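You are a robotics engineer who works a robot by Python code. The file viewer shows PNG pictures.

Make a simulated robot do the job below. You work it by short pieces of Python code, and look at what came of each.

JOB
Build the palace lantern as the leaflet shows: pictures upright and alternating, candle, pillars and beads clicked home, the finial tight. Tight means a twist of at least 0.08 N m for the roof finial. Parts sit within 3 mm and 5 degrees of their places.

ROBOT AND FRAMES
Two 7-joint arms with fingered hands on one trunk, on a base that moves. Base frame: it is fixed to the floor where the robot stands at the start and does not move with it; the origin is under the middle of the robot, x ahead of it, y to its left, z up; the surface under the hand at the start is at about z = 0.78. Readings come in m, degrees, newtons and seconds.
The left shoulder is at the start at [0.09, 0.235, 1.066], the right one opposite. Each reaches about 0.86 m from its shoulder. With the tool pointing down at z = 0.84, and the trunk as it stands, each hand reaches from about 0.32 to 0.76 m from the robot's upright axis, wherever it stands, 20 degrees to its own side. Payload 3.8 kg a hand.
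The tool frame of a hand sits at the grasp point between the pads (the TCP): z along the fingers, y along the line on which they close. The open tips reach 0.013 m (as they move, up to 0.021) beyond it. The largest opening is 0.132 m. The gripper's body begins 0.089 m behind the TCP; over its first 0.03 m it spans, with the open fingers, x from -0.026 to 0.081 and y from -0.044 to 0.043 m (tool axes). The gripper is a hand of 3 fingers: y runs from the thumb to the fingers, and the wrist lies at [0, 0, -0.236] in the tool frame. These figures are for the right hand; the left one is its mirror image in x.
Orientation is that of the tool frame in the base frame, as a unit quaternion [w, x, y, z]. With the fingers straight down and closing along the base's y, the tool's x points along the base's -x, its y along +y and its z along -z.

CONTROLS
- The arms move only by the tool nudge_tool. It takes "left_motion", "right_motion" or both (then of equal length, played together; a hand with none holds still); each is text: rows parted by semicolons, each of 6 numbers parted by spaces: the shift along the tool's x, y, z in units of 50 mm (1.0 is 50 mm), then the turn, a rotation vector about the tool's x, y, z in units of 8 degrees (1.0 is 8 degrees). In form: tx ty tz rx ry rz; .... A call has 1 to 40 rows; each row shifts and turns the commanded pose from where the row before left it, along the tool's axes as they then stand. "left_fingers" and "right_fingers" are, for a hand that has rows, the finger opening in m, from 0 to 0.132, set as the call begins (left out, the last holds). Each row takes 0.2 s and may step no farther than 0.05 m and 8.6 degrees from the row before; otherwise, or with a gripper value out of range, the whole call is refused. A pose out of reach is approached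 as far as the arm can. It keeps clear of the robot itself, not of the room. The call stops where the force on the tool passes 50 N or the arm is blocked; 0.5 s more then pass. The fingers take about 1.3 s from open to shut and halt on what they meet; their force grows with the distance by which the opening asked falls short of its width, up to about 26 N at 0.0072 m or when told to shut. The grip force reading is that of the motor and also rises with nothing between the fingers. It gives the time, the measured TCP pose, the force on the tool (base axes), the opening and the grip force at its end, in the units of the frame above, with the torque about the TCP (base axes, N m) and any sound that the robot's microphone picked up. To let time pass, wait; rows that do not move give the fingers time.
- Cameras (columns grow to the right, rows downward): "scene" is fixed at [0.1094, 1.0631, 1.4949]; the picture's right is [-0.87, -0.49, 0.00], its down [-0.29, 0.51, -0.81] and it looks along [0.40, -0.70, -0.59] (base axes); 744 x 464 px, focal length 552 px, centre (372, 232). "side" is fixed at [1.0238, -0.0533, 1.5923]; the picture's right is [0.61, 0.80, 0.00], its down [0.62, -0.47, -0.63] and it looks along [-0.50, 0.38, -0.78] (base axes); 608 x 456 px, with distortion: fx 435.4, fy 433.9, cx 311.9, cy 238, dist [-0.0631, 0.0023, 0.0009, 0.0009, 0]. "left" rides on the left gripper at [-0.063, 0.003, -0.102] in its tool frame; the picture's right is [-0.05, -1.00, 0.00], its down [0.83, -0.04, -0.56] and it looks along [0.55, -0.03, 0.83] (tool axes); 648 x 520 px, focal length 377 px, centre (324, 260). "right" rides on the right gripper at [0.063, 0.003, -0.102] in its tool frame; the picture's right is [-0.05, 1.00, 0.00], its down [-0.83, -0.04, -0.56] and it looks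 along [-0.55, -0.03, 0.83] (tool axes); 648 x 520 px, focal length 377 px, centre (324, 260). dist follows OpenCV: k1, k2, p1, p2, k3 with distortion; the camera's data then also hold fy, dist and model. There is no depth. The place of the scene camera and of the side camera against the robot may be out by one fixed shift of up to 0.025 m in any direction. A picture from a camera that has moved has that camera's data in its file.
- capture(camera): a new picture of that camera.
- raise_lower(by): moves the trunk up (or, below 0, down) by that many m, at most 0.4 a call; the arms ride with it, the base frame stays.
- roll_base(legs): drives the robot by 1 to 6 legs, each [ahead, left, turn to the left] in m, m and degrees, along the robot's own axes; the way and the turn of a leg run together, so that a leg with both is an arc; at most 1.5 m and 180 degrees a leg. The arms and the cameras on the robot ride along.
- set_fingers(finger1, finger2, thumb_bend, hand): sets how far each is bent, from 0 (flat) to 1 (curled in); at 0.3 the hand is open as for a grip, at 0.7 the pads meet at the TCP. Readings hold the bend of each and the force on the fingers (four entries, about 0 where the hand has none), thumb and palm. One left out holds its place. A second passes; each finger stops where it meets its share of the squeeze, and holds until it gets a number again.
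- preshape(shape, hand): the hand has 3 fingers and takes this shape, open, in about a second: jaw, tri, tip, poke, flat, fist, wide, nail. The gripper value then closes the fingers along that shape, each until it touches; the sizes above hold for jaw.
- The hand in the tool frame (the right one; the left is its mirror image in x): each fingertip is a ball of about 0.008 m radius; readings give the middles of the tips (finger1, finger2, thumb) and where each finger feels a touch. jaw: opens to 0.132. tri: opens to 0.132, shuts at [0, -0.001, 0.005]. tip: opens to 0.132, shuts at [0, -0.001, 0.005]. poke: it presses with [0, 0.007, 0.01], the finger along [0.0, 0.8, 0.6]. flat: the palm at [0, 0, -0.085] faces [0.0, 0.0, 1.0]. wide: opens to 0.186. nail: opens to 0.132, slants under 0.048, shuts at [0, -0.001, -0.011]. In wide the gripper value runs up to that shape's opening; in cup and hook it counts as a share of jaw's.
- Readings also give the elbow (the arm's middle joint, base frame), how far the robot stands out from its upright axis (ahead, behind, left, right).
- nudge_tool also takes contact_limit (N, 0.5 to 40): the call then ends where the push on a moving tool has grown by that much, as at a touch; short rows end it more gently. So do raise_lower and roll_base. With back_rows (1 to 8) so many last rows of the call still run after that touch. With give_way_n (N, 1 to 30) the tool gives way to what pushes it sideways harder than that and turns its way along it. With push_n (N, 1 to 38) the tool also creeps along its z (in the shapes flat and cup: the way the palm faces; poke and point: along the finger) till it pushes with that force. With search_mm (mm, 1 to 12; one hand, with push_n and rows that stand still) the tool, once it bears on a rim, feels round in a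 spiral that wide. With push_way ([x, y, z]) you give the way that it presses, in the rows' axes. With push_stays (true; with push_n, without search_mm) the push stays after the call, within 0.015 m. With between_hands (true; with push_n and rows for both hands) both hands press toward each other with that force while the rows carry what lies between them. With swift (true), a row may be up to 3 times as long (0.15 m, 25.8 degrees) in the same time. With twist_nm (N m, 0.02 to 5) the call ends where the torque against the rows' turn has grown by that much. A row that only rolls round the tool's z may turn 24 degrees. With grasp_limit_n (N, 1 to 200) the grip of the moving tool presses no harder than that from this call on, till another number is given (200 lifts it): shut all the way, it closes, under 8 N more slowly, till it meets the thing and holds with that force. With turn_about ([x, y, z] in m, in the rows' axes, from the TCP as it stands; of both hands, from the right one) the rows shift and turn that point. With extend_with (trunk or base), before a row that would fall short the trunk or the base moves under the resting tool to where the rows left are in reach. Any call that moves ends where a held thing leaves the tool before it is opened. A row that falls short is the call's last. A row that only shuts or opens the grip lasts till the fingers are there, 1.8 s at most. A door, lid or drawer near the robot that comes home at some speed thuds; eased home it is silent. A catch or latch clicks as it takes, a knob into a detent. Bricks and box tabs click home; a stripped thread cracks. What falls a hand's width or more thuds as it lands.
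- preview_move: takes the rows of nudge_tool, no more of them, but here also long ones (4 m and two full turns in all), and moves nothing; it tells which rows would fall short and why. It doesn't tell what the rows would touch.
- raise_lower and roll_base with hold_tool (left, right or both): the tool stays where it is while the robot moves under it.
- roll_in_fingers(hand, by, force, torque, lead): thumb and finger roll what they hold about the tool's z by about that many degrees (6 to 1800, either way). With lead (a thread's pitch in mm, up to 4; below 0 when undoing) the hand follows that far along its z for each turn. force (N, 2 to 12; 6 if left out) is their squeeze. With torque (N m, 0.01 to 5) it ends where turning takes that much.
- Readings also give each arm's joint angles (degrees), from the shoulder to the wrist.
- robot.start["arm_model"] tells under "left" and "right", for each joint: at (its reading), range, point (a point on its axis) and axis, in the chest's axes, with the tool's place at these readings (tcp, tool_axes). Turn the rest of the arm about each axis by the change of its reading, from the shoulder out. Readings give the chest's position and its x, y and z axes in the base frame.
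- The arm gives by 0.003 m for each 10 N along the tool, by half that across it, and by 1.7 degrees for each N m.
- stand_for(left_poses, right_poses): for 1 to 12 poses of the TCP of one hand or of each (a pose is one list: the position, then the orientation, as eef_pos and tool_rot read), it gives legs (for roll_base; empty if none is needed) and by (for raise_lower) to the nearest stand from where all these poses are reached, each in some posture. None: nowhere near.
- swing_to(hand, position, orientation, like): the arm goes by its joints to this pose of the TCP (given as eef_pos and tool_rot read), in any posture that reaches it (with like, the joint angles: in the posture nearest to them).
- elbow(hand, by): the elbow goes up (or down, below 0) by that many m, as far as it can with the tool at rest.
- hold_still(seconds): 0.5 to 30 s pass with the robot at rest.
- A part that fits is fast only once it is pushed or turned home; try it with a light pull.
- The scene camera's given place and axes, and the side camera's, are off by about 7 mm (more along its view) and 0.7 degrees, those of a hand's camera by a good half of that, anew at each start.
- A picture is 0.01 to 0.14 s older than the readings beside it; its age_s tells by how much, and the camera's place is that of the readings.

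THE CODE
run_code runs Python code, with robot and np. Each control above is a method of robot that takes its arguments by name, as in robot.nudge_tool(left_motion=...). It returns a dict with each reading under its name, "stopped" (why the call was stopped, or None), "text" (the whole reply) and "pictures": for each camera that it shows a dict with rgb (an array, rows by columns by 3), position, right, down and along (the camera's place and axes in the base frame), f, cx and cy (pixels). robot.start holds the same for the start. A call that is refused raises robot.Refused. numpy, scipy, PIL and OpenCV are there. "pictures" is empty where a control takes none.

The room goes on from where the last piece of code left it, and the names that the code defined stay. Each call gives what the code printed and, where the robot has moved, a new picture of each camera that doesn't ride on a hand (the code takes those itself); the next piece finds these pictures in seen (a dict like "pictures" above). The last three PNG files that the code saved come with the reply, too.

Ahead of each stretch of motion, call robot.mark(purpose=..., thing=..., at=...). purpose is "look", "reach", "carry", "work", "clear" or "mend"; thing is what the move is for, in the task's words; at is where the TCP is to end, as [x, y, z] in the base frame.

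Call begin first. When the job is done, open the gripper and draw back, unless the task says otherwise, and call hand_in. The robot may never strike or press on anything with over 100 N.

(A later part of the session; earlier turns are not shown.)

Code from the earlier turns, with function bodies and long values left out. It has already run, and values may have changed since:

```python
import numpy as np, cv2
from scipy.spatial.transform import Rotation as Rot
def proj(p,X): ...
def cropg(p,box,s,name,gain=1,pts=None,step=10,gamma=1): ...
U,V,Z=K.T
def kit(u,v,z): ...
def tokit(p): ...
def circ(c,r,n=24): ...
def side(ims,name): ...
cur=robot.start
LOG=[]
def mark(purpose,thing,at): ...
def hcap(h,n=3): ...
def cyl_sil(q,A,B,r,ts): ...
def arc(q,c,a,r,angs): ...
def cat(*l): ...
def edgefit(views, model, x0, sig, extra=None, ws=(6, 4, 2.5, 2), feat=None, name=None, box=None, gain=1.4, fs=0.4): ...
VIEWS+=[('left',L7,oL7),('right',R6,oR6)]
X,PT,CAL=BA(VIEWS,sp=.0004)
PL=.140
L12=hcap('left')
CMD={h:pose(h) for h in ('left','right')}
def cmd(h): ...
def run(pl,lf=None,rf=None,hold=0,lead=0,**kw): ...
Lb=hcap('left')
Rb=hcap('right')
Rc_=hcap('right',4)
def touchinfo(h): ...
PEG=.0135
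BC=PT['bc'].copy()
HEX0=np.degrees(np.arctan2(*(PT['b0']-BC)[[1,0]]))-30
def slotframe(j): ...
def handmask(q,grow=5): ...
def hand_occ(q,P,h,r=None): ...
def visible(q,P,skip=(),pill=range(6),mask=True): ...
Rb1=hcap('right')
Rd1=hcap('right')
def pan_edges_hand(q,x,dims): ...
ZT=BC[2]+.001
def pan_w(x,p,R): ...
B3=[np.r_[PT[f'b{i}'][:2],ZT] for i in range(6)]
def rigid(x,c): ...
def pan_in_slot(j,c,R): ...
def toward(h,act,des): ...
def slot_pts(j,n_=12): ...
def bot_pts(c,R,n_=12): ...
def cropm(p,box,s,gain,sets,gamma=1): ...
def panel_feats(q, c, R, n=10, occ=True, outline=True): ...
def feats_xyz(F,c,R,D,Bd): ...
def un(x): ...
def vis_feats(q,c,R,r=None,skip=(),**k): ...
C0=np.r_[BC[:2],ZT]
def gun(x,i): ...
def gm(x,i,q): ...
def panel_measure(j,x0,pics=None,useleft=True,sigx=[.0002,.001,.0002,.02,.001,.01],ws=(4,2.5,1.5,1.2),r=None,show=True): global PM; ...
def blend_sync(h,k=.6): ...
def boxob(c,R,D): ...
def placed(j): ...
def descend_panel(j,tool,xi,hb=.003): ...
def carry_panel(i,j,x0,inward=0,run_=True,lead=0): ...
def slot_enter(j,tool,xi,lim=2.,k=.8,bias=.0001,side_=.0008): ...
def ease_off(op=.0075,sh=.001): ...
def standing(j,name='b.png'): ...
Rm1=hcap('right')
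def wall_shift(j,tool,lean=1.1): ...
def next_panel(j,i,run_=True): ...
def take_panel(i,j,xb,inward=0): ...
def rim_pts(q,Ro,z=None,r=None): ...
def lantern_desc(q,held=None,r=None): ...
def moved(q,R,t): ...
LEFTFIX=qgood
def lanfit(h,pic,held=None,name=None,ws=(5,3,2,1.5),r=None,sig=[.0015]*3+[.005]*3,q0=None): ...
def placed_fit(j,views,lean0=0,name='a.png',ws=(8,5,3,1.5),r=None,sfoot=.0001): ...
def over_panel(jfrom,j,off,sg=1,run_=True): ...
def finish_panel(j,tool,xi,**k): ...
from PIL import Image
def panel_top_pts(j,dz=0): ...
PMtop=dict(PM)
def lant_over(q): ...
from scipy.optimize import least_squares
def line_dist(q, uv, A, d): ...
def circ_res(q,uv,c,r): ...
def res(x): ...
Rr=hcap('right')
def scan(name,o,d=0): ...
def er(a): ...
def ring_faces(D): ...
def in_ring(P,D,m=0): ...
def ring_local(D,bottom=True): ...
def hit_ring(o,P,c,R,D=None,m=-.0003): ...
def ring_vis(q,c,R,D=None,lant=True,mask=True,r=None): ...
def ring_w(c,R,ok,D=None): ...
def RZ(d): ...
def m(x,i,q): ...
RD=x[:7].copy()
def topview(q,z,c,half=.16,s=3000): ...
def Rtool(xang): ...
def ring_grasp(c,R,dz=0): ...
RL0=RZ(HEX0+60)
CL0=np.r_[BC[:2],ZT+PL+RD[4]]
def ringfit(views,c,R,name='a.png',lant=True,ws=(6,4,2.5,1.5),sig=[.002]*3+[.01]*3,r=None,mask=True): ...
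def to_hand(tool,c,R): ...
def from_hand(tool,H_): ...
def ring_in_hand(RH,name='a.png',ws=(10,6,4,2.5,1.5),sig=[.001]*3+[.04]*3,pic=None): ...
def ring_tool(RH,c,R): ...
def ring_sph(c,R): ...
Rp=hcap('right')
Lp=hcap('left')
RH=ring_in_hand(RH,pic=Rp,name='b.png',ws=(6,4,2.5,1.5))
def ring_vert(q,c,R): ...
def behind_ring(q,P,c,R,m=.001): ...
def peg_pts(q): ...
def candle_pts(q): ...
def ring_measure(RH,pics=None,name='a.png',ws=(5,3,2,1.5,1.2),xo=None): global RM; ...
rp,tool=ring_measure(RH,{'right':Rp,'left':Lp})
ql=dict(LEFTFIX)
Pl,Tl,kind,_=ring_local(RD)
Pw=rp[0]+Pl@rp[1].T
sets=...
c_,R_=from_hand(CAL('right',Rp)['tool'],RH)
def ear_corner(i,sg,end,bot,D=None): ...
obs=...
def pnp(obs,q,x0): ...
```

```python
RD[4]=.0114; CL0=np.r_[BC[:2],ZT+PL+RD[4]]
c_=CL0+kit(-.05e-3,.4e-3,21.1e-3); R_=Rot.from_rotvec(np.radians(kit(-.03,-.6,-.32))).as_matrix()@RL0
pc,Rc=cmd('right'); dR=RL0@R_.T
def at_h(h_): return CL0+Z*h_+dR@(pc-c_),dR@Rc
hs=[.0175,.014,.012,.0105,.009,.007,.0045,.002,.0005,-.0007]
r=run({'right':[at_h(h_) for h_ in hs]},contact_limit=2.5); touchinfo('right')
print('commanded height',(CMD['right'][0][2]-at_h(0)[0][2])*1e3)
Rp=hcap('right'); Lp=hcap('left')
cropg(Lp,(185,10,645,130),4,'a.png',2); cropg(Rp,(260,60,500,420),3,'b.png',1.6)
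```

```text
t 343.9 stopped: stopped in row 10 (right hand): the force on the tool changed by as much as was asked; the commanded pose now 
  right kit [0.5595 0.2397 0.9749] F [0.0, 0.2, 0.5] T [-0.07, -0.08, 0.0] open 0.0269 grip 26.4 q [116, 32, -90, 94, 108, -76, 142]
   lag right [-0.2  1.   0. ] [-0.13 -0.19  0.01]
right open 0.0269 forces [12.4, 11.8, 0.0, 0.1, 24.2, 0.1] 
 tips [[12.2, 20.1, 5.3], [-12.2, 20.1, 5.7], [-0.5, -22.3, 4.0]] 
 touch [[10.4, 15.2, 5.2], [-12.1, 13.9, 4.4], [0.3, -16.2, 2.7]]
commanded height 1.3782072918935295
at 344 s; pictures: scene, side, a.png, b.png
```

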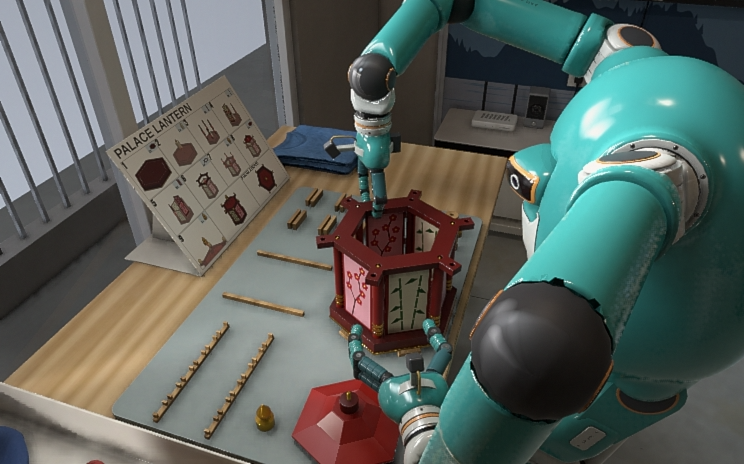

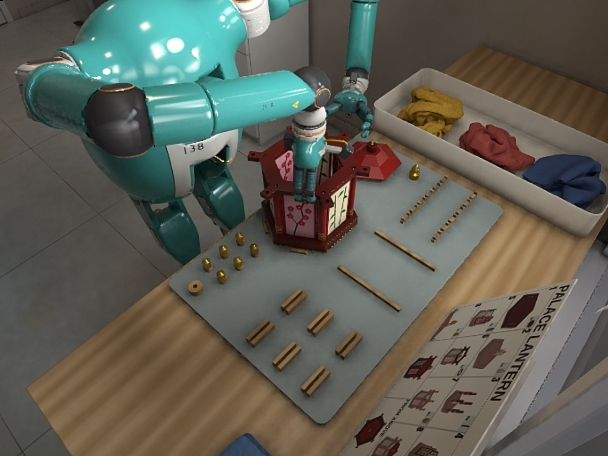

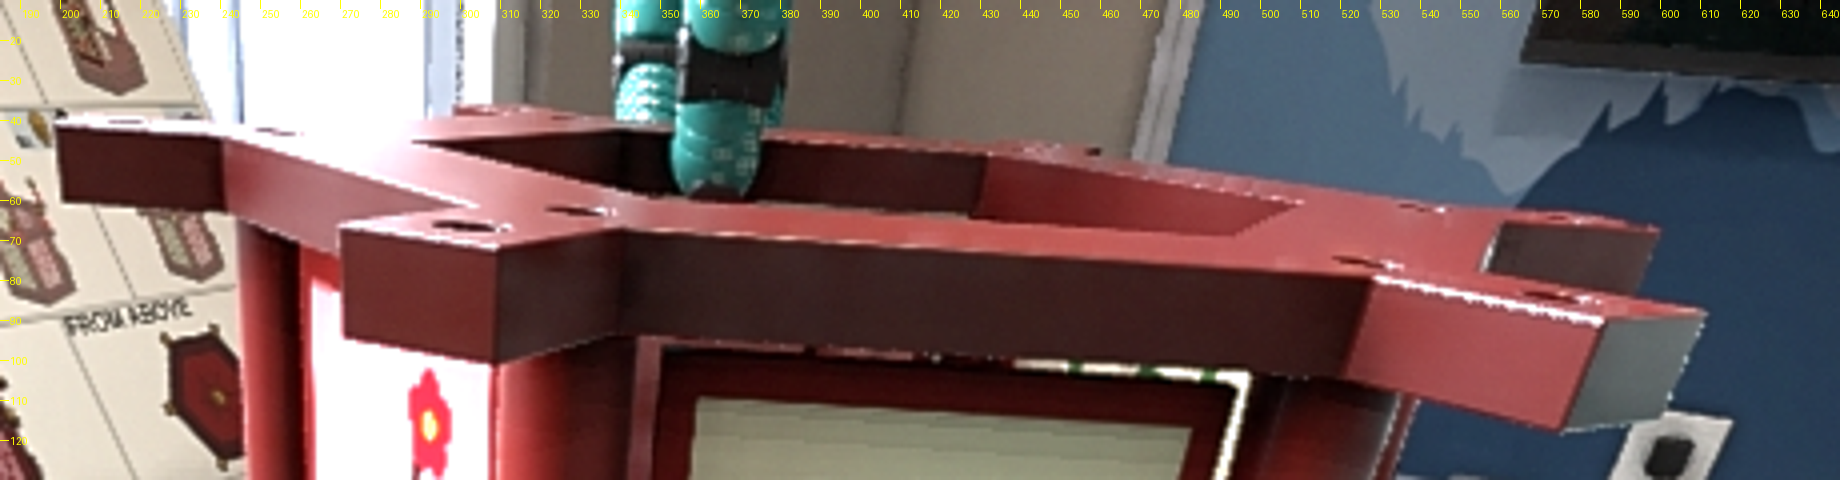

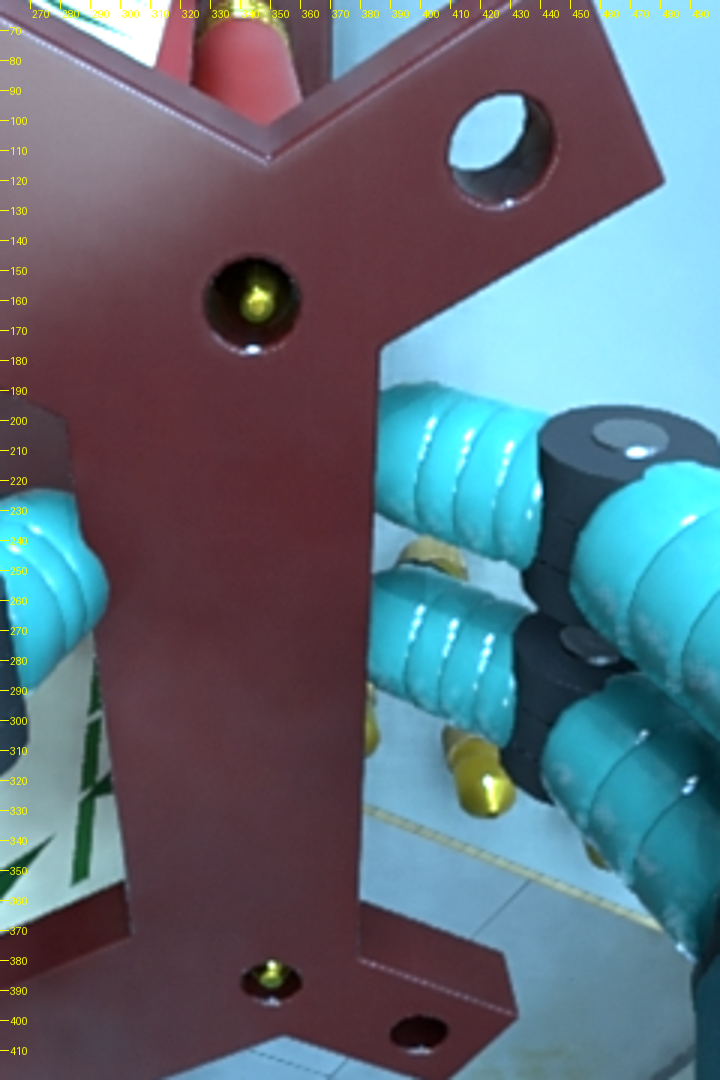

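```python
ql=lanfit('left',Lp)
obs=[((0,1,1,0),(199.3,41.3)),((0,1,1,1),(200.5,60.5)),((0,1,0,0),(240.3,44.3)),((0,1,0,1),(240.8,62.3)),((1,-1,1,0),(270.3,67.8)),((1,-1,1,1),(270.8,94)),((1,1,1,0),(309.3,72)),((1,1,1,1),(309.3,100.5)),((1,1,0,1),(340,94)),
((2,-1,0,0),(528.5,78.8)),((2,-1,0,1),(520,104.3)),((2,-1,1,0),(586,90)),((2,-1,1,1),(575.3,118)),((2,1,1,0),(611,88)),((2,1,1,1),(600,114)),((3,-1,1,0),(599.8,67.8))]
ql=dict(LEFTFIX); ql['rgb']=Lp['rgb']
xr=pnp(obs,ql,np.zeros(8))
print(cur['text'][:600])
```

```text
left lantern seen off by [ 0.48 -1.28 -0.66] [ 0.06 -0.17 -0.03] sd [0.16 0.22 0.14] [0.1  0.07 0.07] e 0.23 129
[ 0.41 -0.8   2.24] [-0.02  0.01  0.2 ] [-0.18 -0.06] sd [0.23 0.39 0.14] [0.08 0.05 0.08]
[-1.   0.  -0.1  0.   0.5 -0.2  1.1  0.9 -0.1 -1.3 -0.1  0.1  0.8  0.3 -0.2  0.5 -0.9 -1.2  0.1  0.4  0.5 -0.3  0.1 -0.1 -0.4 -0.8  0.2  0.3 -0.3  0.3 -0.1
 -0.1 -0.2 -0.1]
time_s: 343.9
left_eef_pos: [0.3456, 0.5667, 0.9346]
left_tool_rot: [0.643, 0.293, 0.643, -0.294]
left_contact_force: [0.6, 0.2, -0.1]
left_wrist_torque: [-0.01, 0.0, -0.03]
left_opening: 0.085
left_grasp_force: 0.0
left_shape: jaw
left_bend: [0.43, 0.43, 0.45]
left_finger forces: [0.0, 0.0, 0.1, 0.1, 0.1, 0.0]
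left_fingertips: [[-0.0122, 0.053, 0.0053], [0.0118, 0.0523, 0.0052], [-0.0006, -0.0539, 0.0035]]
left_joint angles: [85.8, 96.9, -146.6, 115.2, -131.4, -72.7, -89.3]
left_elbow: [0.1258, 0.7811, 1.2237]
right_eef_pos: [0.5047, 0.3403, 0.9749]
right_tool_rot: [-0.004, 0.937, 0.349, -0.0
at 344 s; pictures: none, as the robot has not moved
```

```python
pc,Rc=cmd('right'); mark('work','top ring',pc-Z*.003)
r=run({'right':[(pc-Z*h_,Rc) for h_ in (.001,.002,.003,.0038,.0045)]},contact_limit=5); touchinfo('right')
print([l for l in r['text'].split('\n') if 'heard' in l or 'stopped' in l])
Rp=hcap('right'); Lp=hcap('left')
cropg(Lp,(185,10,645,130),4,'a.png',2); cropg(Rp,(260,60,500,420),3,'b.png',1.6)
```

```text
t 345.5 stopped: stopped in row 5 (right hand): the force on the tool changed by as much as was asked; the commanded pose now l
  right kit [0.5596 0.2397 0.9748] F [0.5, 0.4, 1.0] T [-0.05, -0.08, 0.01] open 0.027 grip 25.5 q [116, 32, -90, 94, 108, -76, 142]
   lag right [-0.1  0.9  0. ] [-0.11 -0.3   0.01]
right open 0.027 forces [12.7, 12.3, 0.1, 0.0, 24.8, 0.0] 
 tips [[12.2, 20.1, 5.3], [-12.2, 20.1, 5.7], [-0.4, -22.3, 3.4]] 
 touch [[11.6, 14.9, 5.0], [-12.3, 14.8, 5.0], [0.3, -16.4, 3.0]]
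["stopped in row 5 (right hand): the force on the tool changed by as much as was asked; the commanded pose now lies on the row's line, as far along as the tool got"]
at 345 s; pictures: scene, side, a.png, b.png
```

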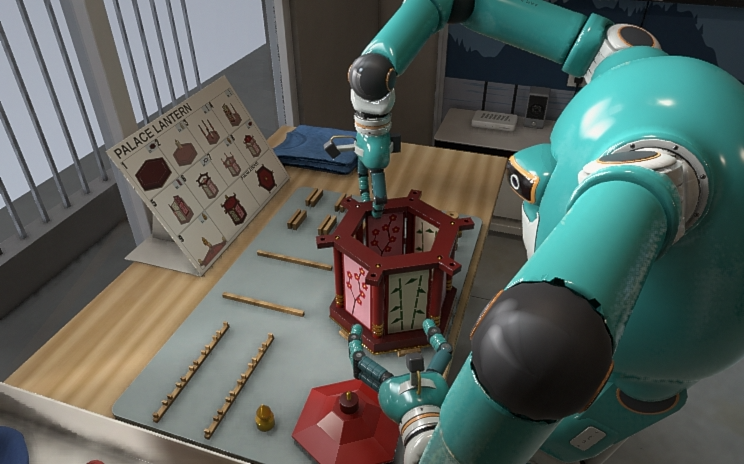

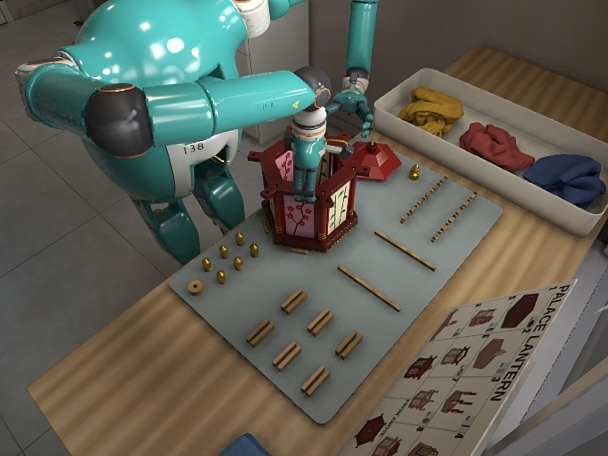

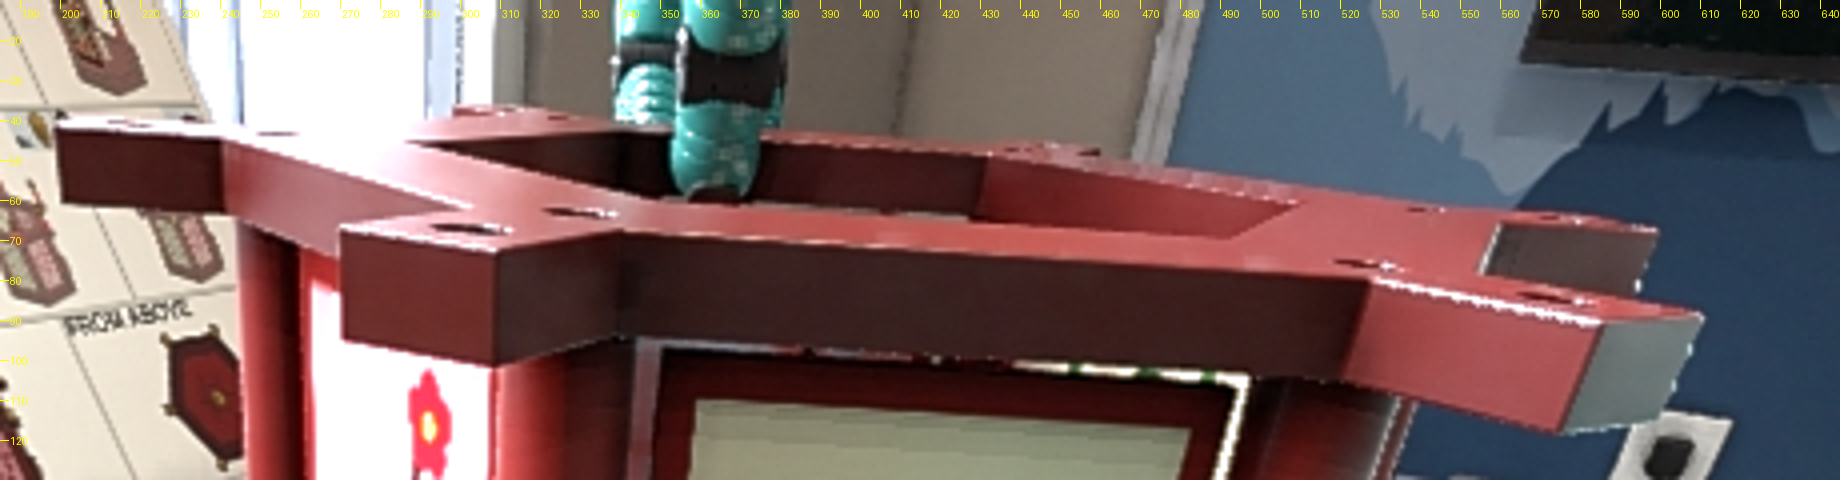

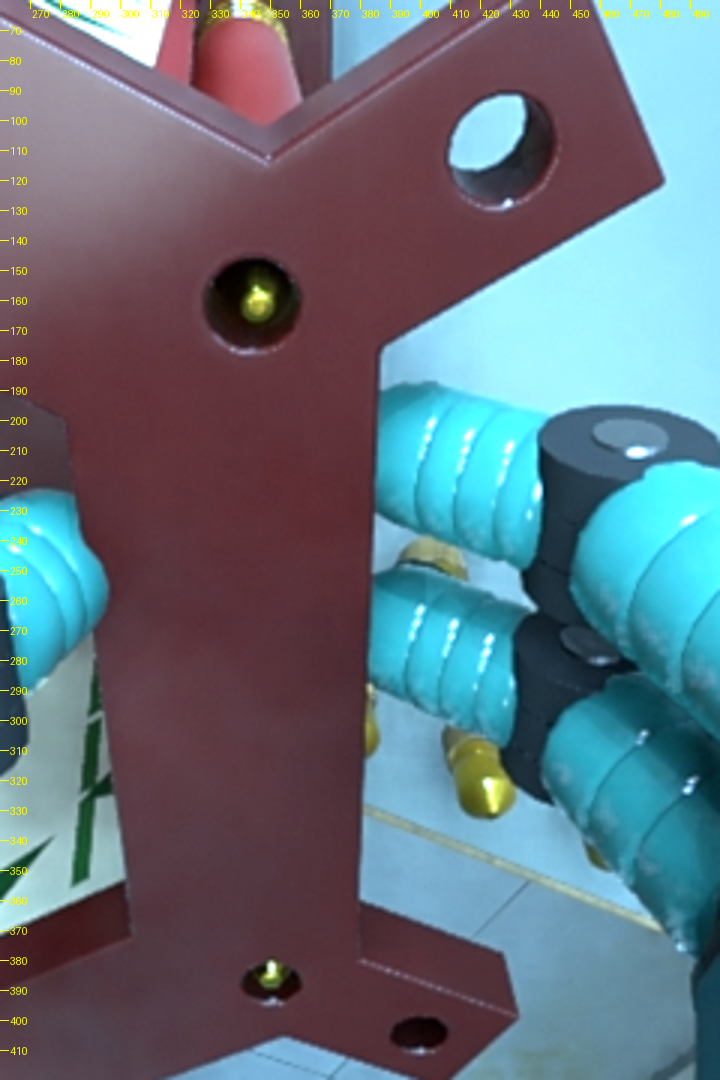

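```python
for k,r_ in enumerate(LOG):
    if 'snap' in r_.get('text',''):
        for kk in range(max(k-2,0),min(k+3,len(LOG))):
            a=LOG[kk]; h='left' if a['left_grasp_force']>5 else 'right'
            print(kk,a['time_s'],h,tokit(np.array(a[h+'_eef_pos'])).round(4),a[h+'_contact_force'],(a['stopped'] or '')[:30],[l for l in a['text'].split('\n') if 'snap' in l])
        print()
print(PEG)
cropg(Rp,(318,135,370,187),14,'a.png',2.2); cropg(Rp,(330,370,370,402),16,'b.png',2.2)
```

```text
4 8.5 right [0.5534 0.3546 0.9244] [0.3, 0.3, -0.6]  []
5 9.6 right [0.5027 0.3006 0.8822] [0.2, -0.1, -0.4]  []
6 11.2 right [0.5022 0.2991 0.8667] [0.0, -0.4, 4.3]  ['heard: snap']
7 11.8 right [0.5023 0.2992 0.8665] [0.6, -0.4, 6.6]  []
8 13.1 right [0.5023 0.2992 0.8668] [0.6, 0.0, 0.2]  []

16 29.2 left [0.5856 0.2755 0.9904] [-0.6, 1.0, -1.0]  []
17 31.1 left [0.5031 0.2026 0.9325] [-0.2, -0.2, -0.4]  []
18 33.3 left [0.5033 0.2039 0.9124] [-0.2, 0.3, 1.2] stopped in row 7 (left hand):  ['heard: snap']
19 34.0 left [0.5034 0.2038 0.9126] [-1.3, 1.6, -1.9]  []
20 36.8 right [0.645  0.0947 1.0174] [-0.8, -0.5, -0.7]  []

26 51.8 left [0.5944 0.2848 0.99  ] [-0.3, 0.2, -0.6]  []
27 52.9 left [0.588  0.2538 0.933 ] [0.4, -0.1, 0.0]  []
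28 54.9 left [0.5872 0.2575 0.9122] [-0.8, -0.3, 6.6]  ['heard: snap']
29 55.5 left [0.5871 0.2577 0.9126] [-1.0, -0.1, -1.1]  []
30 57.5 right [0.6442 0.0946 1.017 ] [0.3, -0.1, 0.2]  []

49 93.4 left [0.4153 0.2537 0.9284] [0.1, -0.2, -0.9]  []
50 95.1 left [0.4143 0.2529 0.9201] [-0.2, 0.3, -0.8]  []
51 97.0 left [0.414  0.2537 0.9126] [-0.8, 0.4, 1.8] stopped in row 6 (left hand):  ['heard: snap']
52 97.9 left [0.4141 0.2537 0.9131] [0.4, 0.5, -5.8]  []
53 101.3 right [0.6434 0.0949 1.0179] [0.0, 0.3, 0.6]  []

61 116.7 left [0.5876 0.3561 0.9289] [-0.5, 0.3, -0.9]  []
62 118.5 left [0.586  0.3545 0.9187] [-0.6, 0.1, -0.3]  []
63 120.6 left [0.5856 0.3547 0.9108] [0.8, 0.6, 0.8] stopped in row 6 (left hand):  ['heard: snap']
64 121.2 left [0.5857 0.3549 0.911 ] [-0.3, -1.0, -2.0]  []
65 123.3 right [0.6439 0.0944 1.0184] [-0.4, -0.3, 0.1]  []

79 143.3 left [0.4143 0.3548 0.9309] [-0.2, 0.7, -0.2]  []
80 145.0 left [0.4155 0.3568 0.9204] [0.5, 0.3, 0.1]  []
81 147.1 left [0.4148 0.354  0.9124] [-0.3, -4.5, -0.5] stopped in row 6 (left hand):  ['heard: snap']
82 147.7 left [0.4149 0.354  0.9126] [-0.3, -2.8, -2.7]  []
83 151.7 right [0.6438 0.0946 1.0185] [-0.3, -0.5, -0.3]  []

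101 201.7 left [0.5003 0.4001 0.9172] [0.6, -0.2, 0.6]  []
102 203.1 left [0.5018 0.4005 0.91  ] [-0.4, 0.6, 2.4]  []
103 203.9 left [0.5    0.3997 0.909 ] [-1.3, 0.7, 5.7]  ['heard: snap']
104 204.6 left [0.5001 0.3997 0.9094] [-0.6, -0.3, 0.1]  []
105 205.9 left [0.5019 0.4    0.9114] [0.5, -1.6, -2.5]  []

0.0135
at 345 s; pictures: a.png, b.png
```

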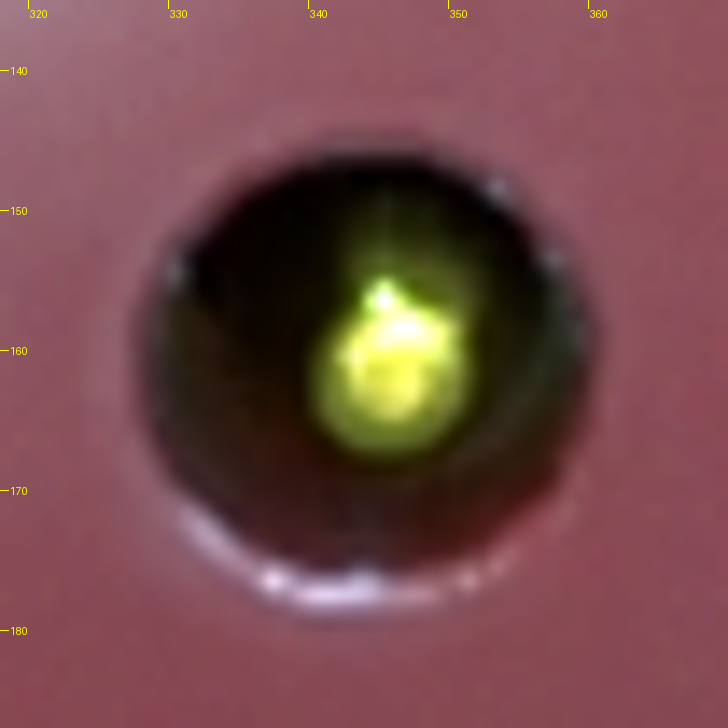

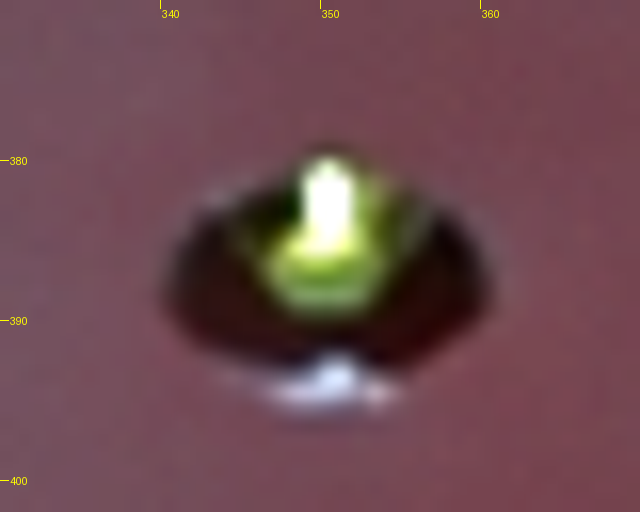

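```python
L_=PMtop['left']; ql=dict(LEFTFIX); ql['rgb']=L_['rgb']
ims=[]
for i,bx in ((1,(305,55,350,105)),(2,(495,68,545,118))):
    sets=[(proj(ql,circ(B3[i]+Z*PL,.008,30)),(0,255,0)),(proj(ql,circ(B3[i]+Z*PL,.00335,16)),(0,255,0)),(proj(ql,circ(B3[i]+Z*(PL+.0114),.0014,8)),(0,255,255)),(proj(ql,circ(B3[i]+Z*(PL+.0135),.0014,8)),(255,0,255))]
    ims.append(cropm(ql,bx,18,1.3,sets))
side(ims,'a.png')
ql2=dict(LEFTFIX); ql2['rgb']=Lp['rgb']
c,n,t=slotframe(2)
sets=[(proj(ql2,panel_top_pts(2)),(0,255,0))]
side([cropm(ql,(330,80,420,115),10,2,sets),cropm(ql2,(330,80,420,115),10,2,sets)],'b.png')
side([cropm(ql,(430,85,520,120),10,2,sets),cropm(ql2,(430,85,520,120),10,2,sets)],'c.png')
print(B3[1][2],ZT)
```

```text
0.8225619619417102 0.8225619619417102
at 345 s; pictures: a.png, b.png, c.png
```

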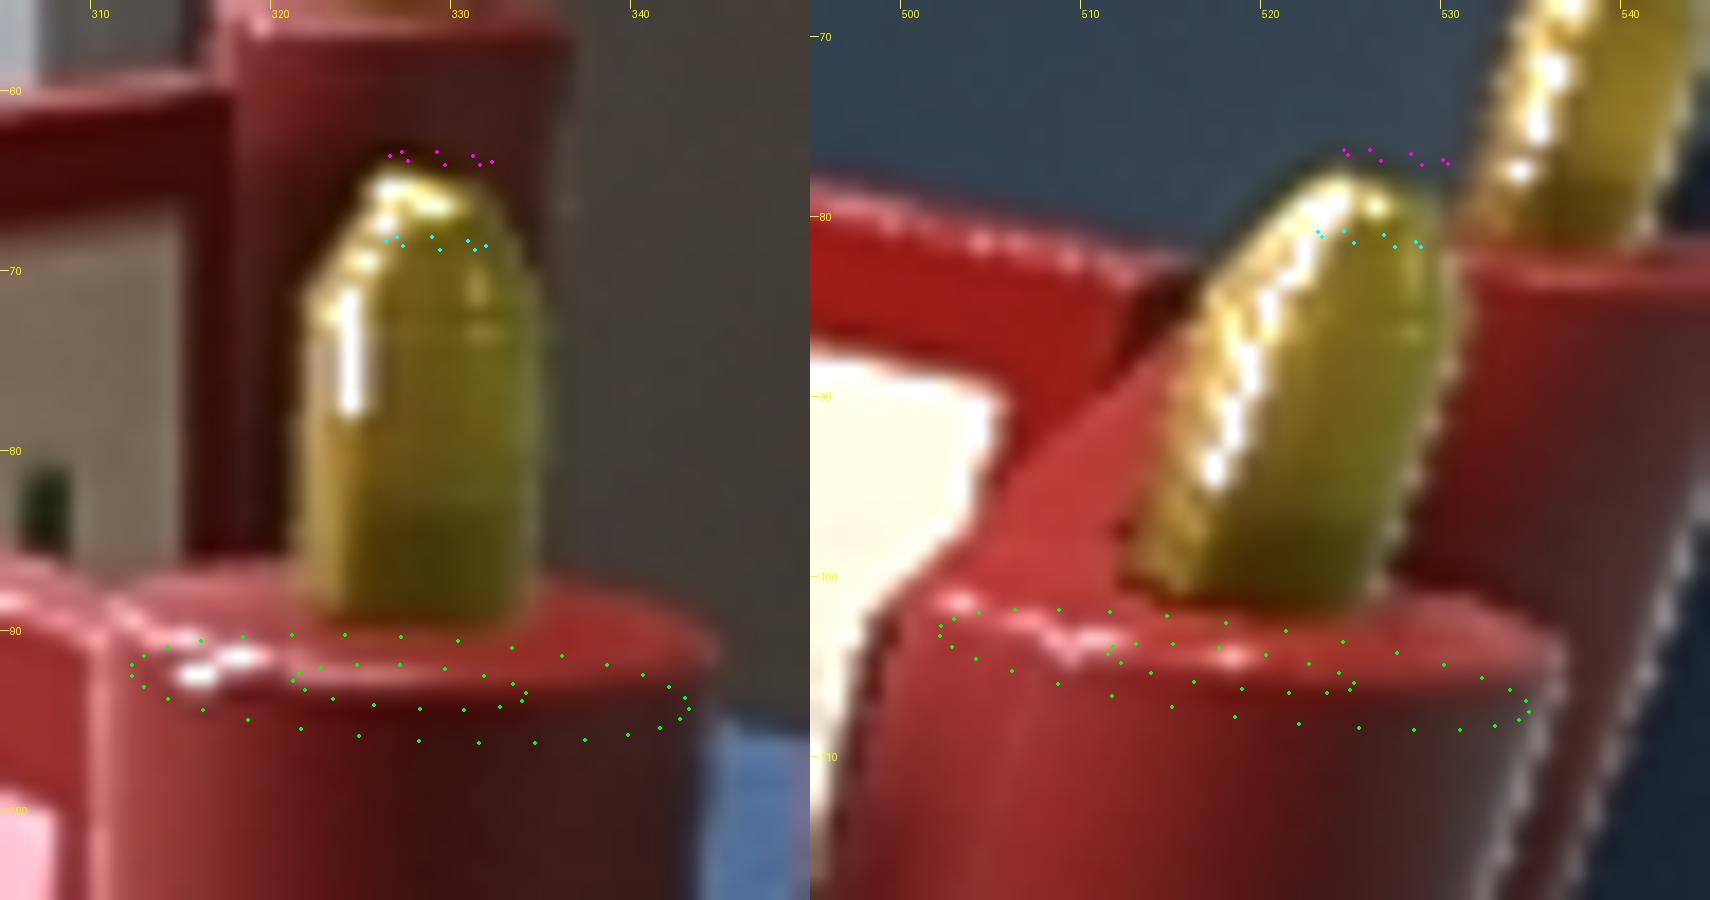

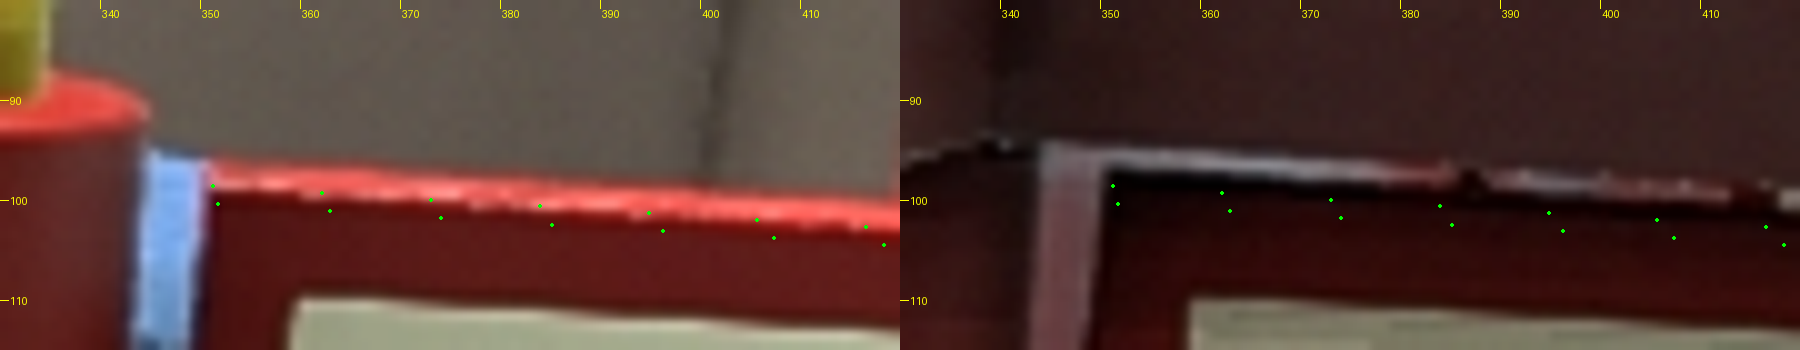

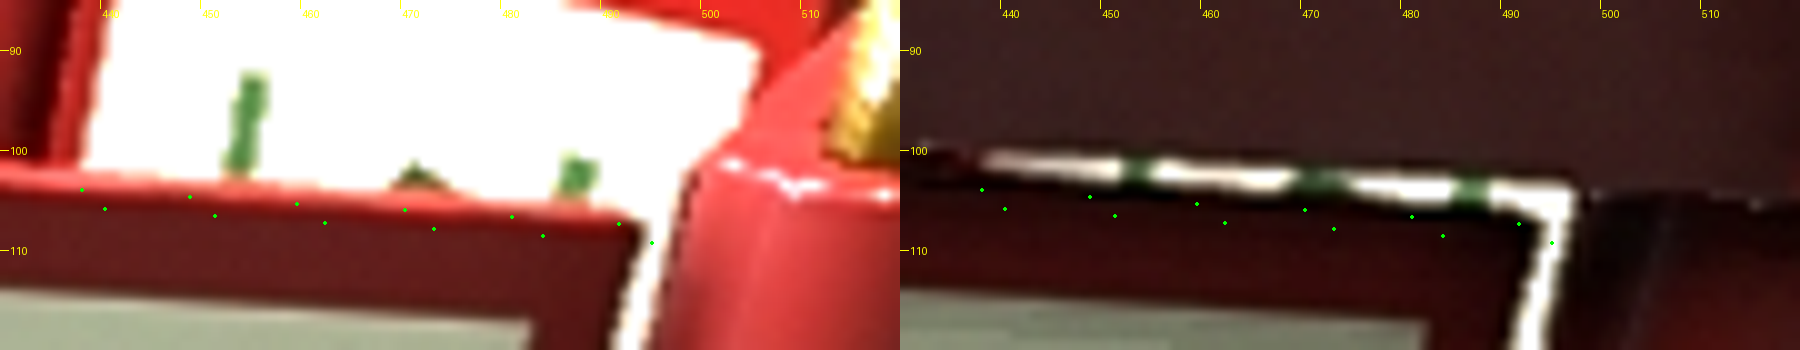

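```python
CL0=np.r_[BC[:2],ZT+.1419+RD[4]]; RL0=RZ(HEX0); RINGP=(CL0,RL0)
BN=['A1','A2','A3','B1','B2','B3']
for b in BN: print(b,tokit(PT[b]).round(4))
BM=np.mean([PT[b] for b in BN],0); cands={}
def scan(name,o,d=0):
    if isinstance(o,dict) and 'rgb' in o and 'position' in o:
        try:
            w=BM-o['position']
            if w@o['along']>0:
                uv=proj(o,np.array([PT[b] for b in BN])); H,W=o['rgb'].shape[:2]
                n=((uv[:,0]>0)&(uv[:,0]<W)&(uv[:,1]>0)&(uv[:,1]<H)).sum()
                if n>=1 and np.linalg.norm(w)<.42 and id(o['rgb']) not in cands: cands[id(o['rgb'])]=(name,o,n,np.linalg.norm(w))
        except Exception as e: pass
    elif d<2 and isinstance(o,dict):
        for k,v in list(o.items()): scan(f'{name}[{k!r}]',v,d+1)
    elif d<2 and isinstance(o,(list,tuple)):
        for k,v in enumerate(o): scan(f'{name}[{k}]',v,d+1)
for k,v in list(globals().items()):
    if k not in('cands','LOG','__builtins__'): scan(k,v)
for n_,o,n,d in cands.values(): print(n_,n,round(d,3),tokit(o['position']).round(3))
```

```text
A1 [0.4367 0.1341 0.8288]
A2 [0.4357 0.082  0.8288]
A3 [0.4355 0.0318 0.8288]
B1 [0.4861 0.1324 0.8288]
B2 [0.4859 0.082  0.8288]
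B3 [0.4856 0.0318 0.8288]
L0 4 0.409 [0.55  0.308 1.157]
st['pictures']['right'] 3 0.319 [ 0.413 -0.067  1.107]
st['pictures']['left'] 4 0.409 [0.55  0.308 1.157]
VIEWS[3][1] 3 0.32 [ 0.414 -0.067  1.107]
VIEWS[4][1] 5 0.217 [ 0.399 -0.008  1.016]
VIEWS[5][1] 3 0.168 [ 0.399 -0.009  0.956]
VIEWS[6][1] 6 0.218 [0.409 0.01  1.027]
Rr 6 0.297 [0.597 0.26  1.024]
q0 6 0.313 [0.6   0.264 1.043]
qb 4 0.35 [0.646 0.029 1.122]
qa 4 0.359 [0.653 0.091 1.132]
L11 6 0.282 [0.56  0.277 1.008]
L12 6 0.271 [0.56  0.278 0.988]
Lb 6 0.317 [0.439 0.348 1.002]
Rb 4 0.346 [0.642 0.032 1.119]
Lb2 6 0.317 [0.439 0.348 1.002]
LF 6 0.413 [0.415 0.454 1.003]
qh 6 0.414 [0.414 0.456 1.   ]
Ln 6 0.403 [0.415 0.452 0.982]
Rc_ 6 0.347 [0.28  0.031 1.12 ]
Ra1 4 0.318 [0.645 0.159 1.077]
Rb1 2 0.268 [0.642 0.159 1.01 ]
Rp 6 0.347 [0.618 0.268 1.076]
Rc1 2 0.268 [0.642 0.159 1.01 ]
Rd1 3 0.289 [0.642 0.159 1.04 ]
Rf1 6 0.375 [0.582 0.36  1.05 ]
Rm0 6 0.379 [0.58  0.365 1.052]
Rm1 6 0.381 [0.588 0.363 1.052]
RM['right'] 6 0.36 [0.617 0.267 1.095]
at 345 s; pictures: none, as the robot has not moved
```

```python
def bead_crop(q,b,s=7,m=.028):
    c=PT[b]-Z*.014; uv=proj(q,c[None])[0]; r_=m*377/((c-q['position'])@q['along']); bx=[int(max(uv[0]-r_,0)),int(max(uv[1]-r_,0)),int(min(uv[0]+r_,648)),int(min(uv[1]+r_,520))]
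    return cropg(q,tuple(bx),600/(2*r_),None,1.8)
q5=CAL('right',VIEWS[5][1]); q6=CAL('right',VIEWS[6][1]); ql12=CAL('left',L12); qlb=CAL('left',Lb)
Image.fromarray(np.hstack([q5['rgb'],ql12['rgb']])).resize((1944,780),Image.LANCZOS).save('a.png')
side([bead_crop(ql12,b) for b in ('A1','B1','B2')],'b.png')
side([bead_crop(q6,b) for b in ('A1','B1','A2')],'c.png')
```

```text
at 345 s; pictures: a.png, b.png, c.png
```

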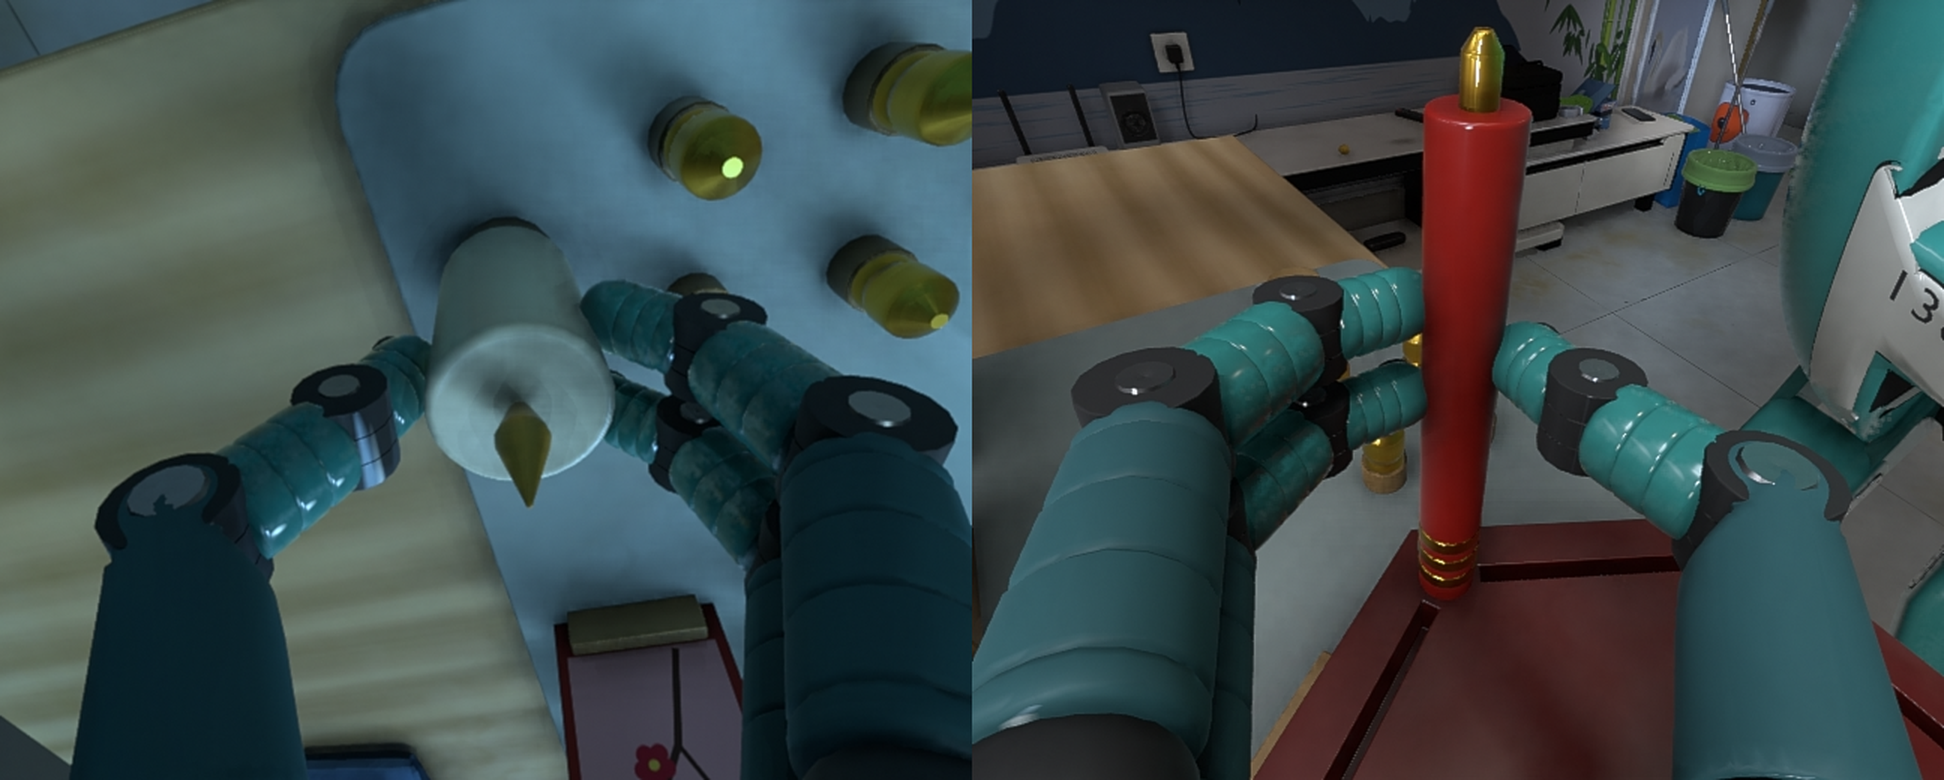

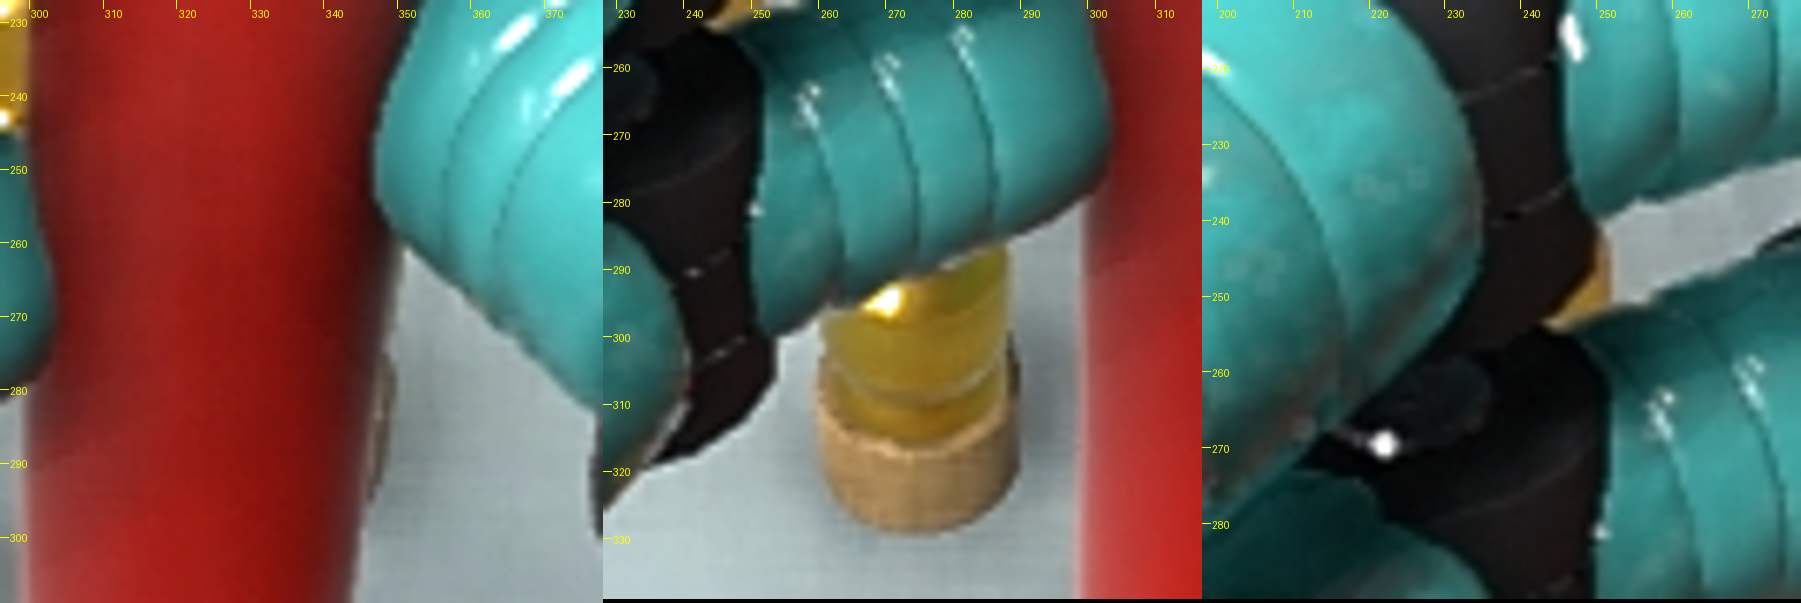

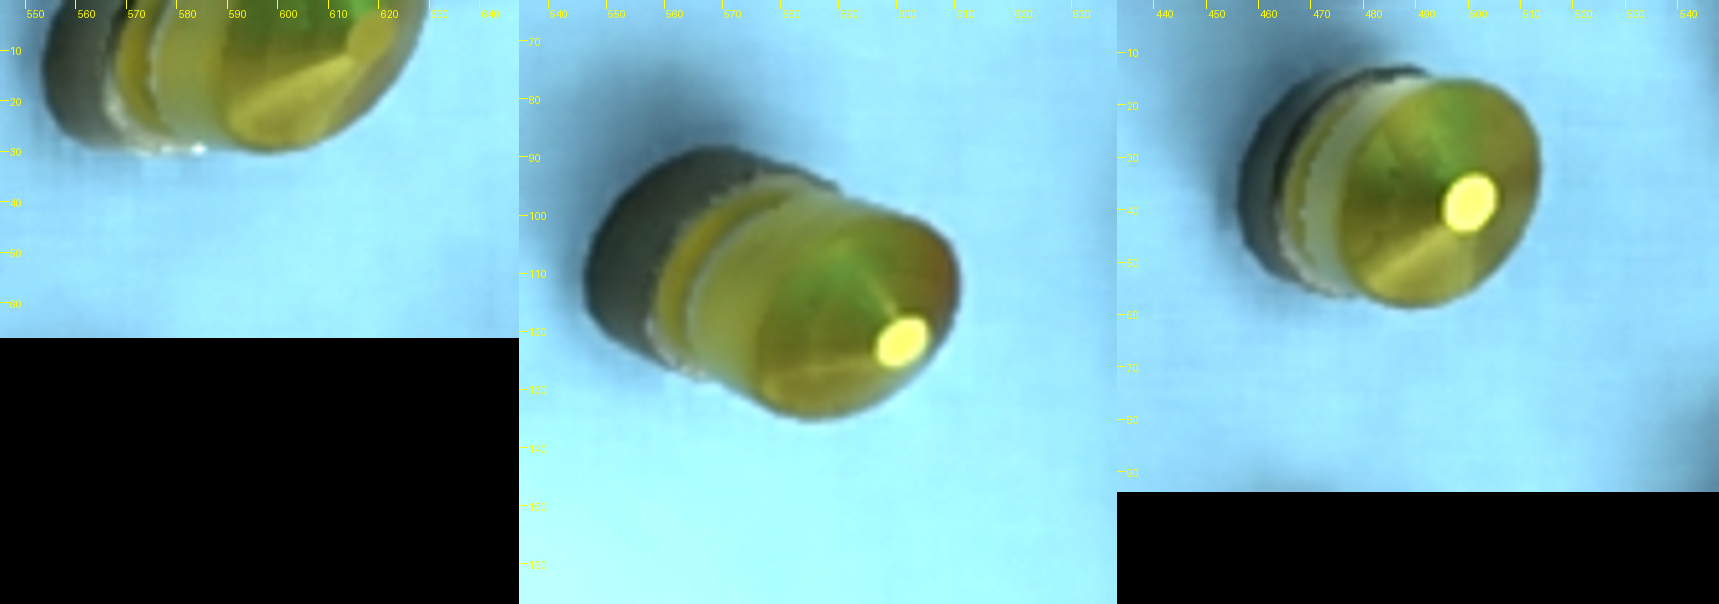

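```python
VB={'Rr':CAL('right',Rr),'Rm1':CAL('right',Rm1),'Rb':CAL('right',Rb),'Rb1':CAL('right',Rb1),'Rd1':CAL('right',Rd1),'Lb':CAL('left',Lb),'q5':q5,'q6':q6,'Rc_':CAL('right',Rc_)}
def vis_bead(q,b):
    q.setdefault('hm',handmask(q)); uv=proj(q,np.array([PT[b]-Z*h_ for h_ in (0,.01,.02,.03)])); 
    if (uv<8).any() or (uv[:,0]>640).any() or (uv[:,1]>512).any(): return False
    return not q['hm'][uv[:,1].astype(int),uv[:,0].astype(int)].any()
for k,q in VB.items(): print(k,[b for b in BN if vis_bead(q,b)])
side([bead_crop(VB['Rr'],b) for b in ('A2','B3','A3')],'a.png')
side([bead_crop(VB['Rb1'],'B1'),bead_crop(VB['Rd1'],'B1'),bead_crop(VB['Rb'],'B1')],'b.png')
side([bead_crop(VB['q5'],'A3'),bead_crop(VB['q5'],'B2'),bead_crop(VB['Rc_'],'A2')],'c.png')
```

```text
Rr ['A1']
Rm1 ['B2', 'B3']
Rb ['A1', 'A2', 'B1', 'B2']
Rb1 ['B2', 'B3']
Rd1 ['A3', 'B1', 'B2', 'B3']
Lb ['B3']
q5 ['A3', 'B2']
q6 ['A1', 'A2', 'A3', 'B1', 'B2', 'B3']
Rc_ ['A1', 'A2', 'A3', 'B1', 'B2', 'B3']
at 345 s; pictures: a.png, b.png, c.png
```

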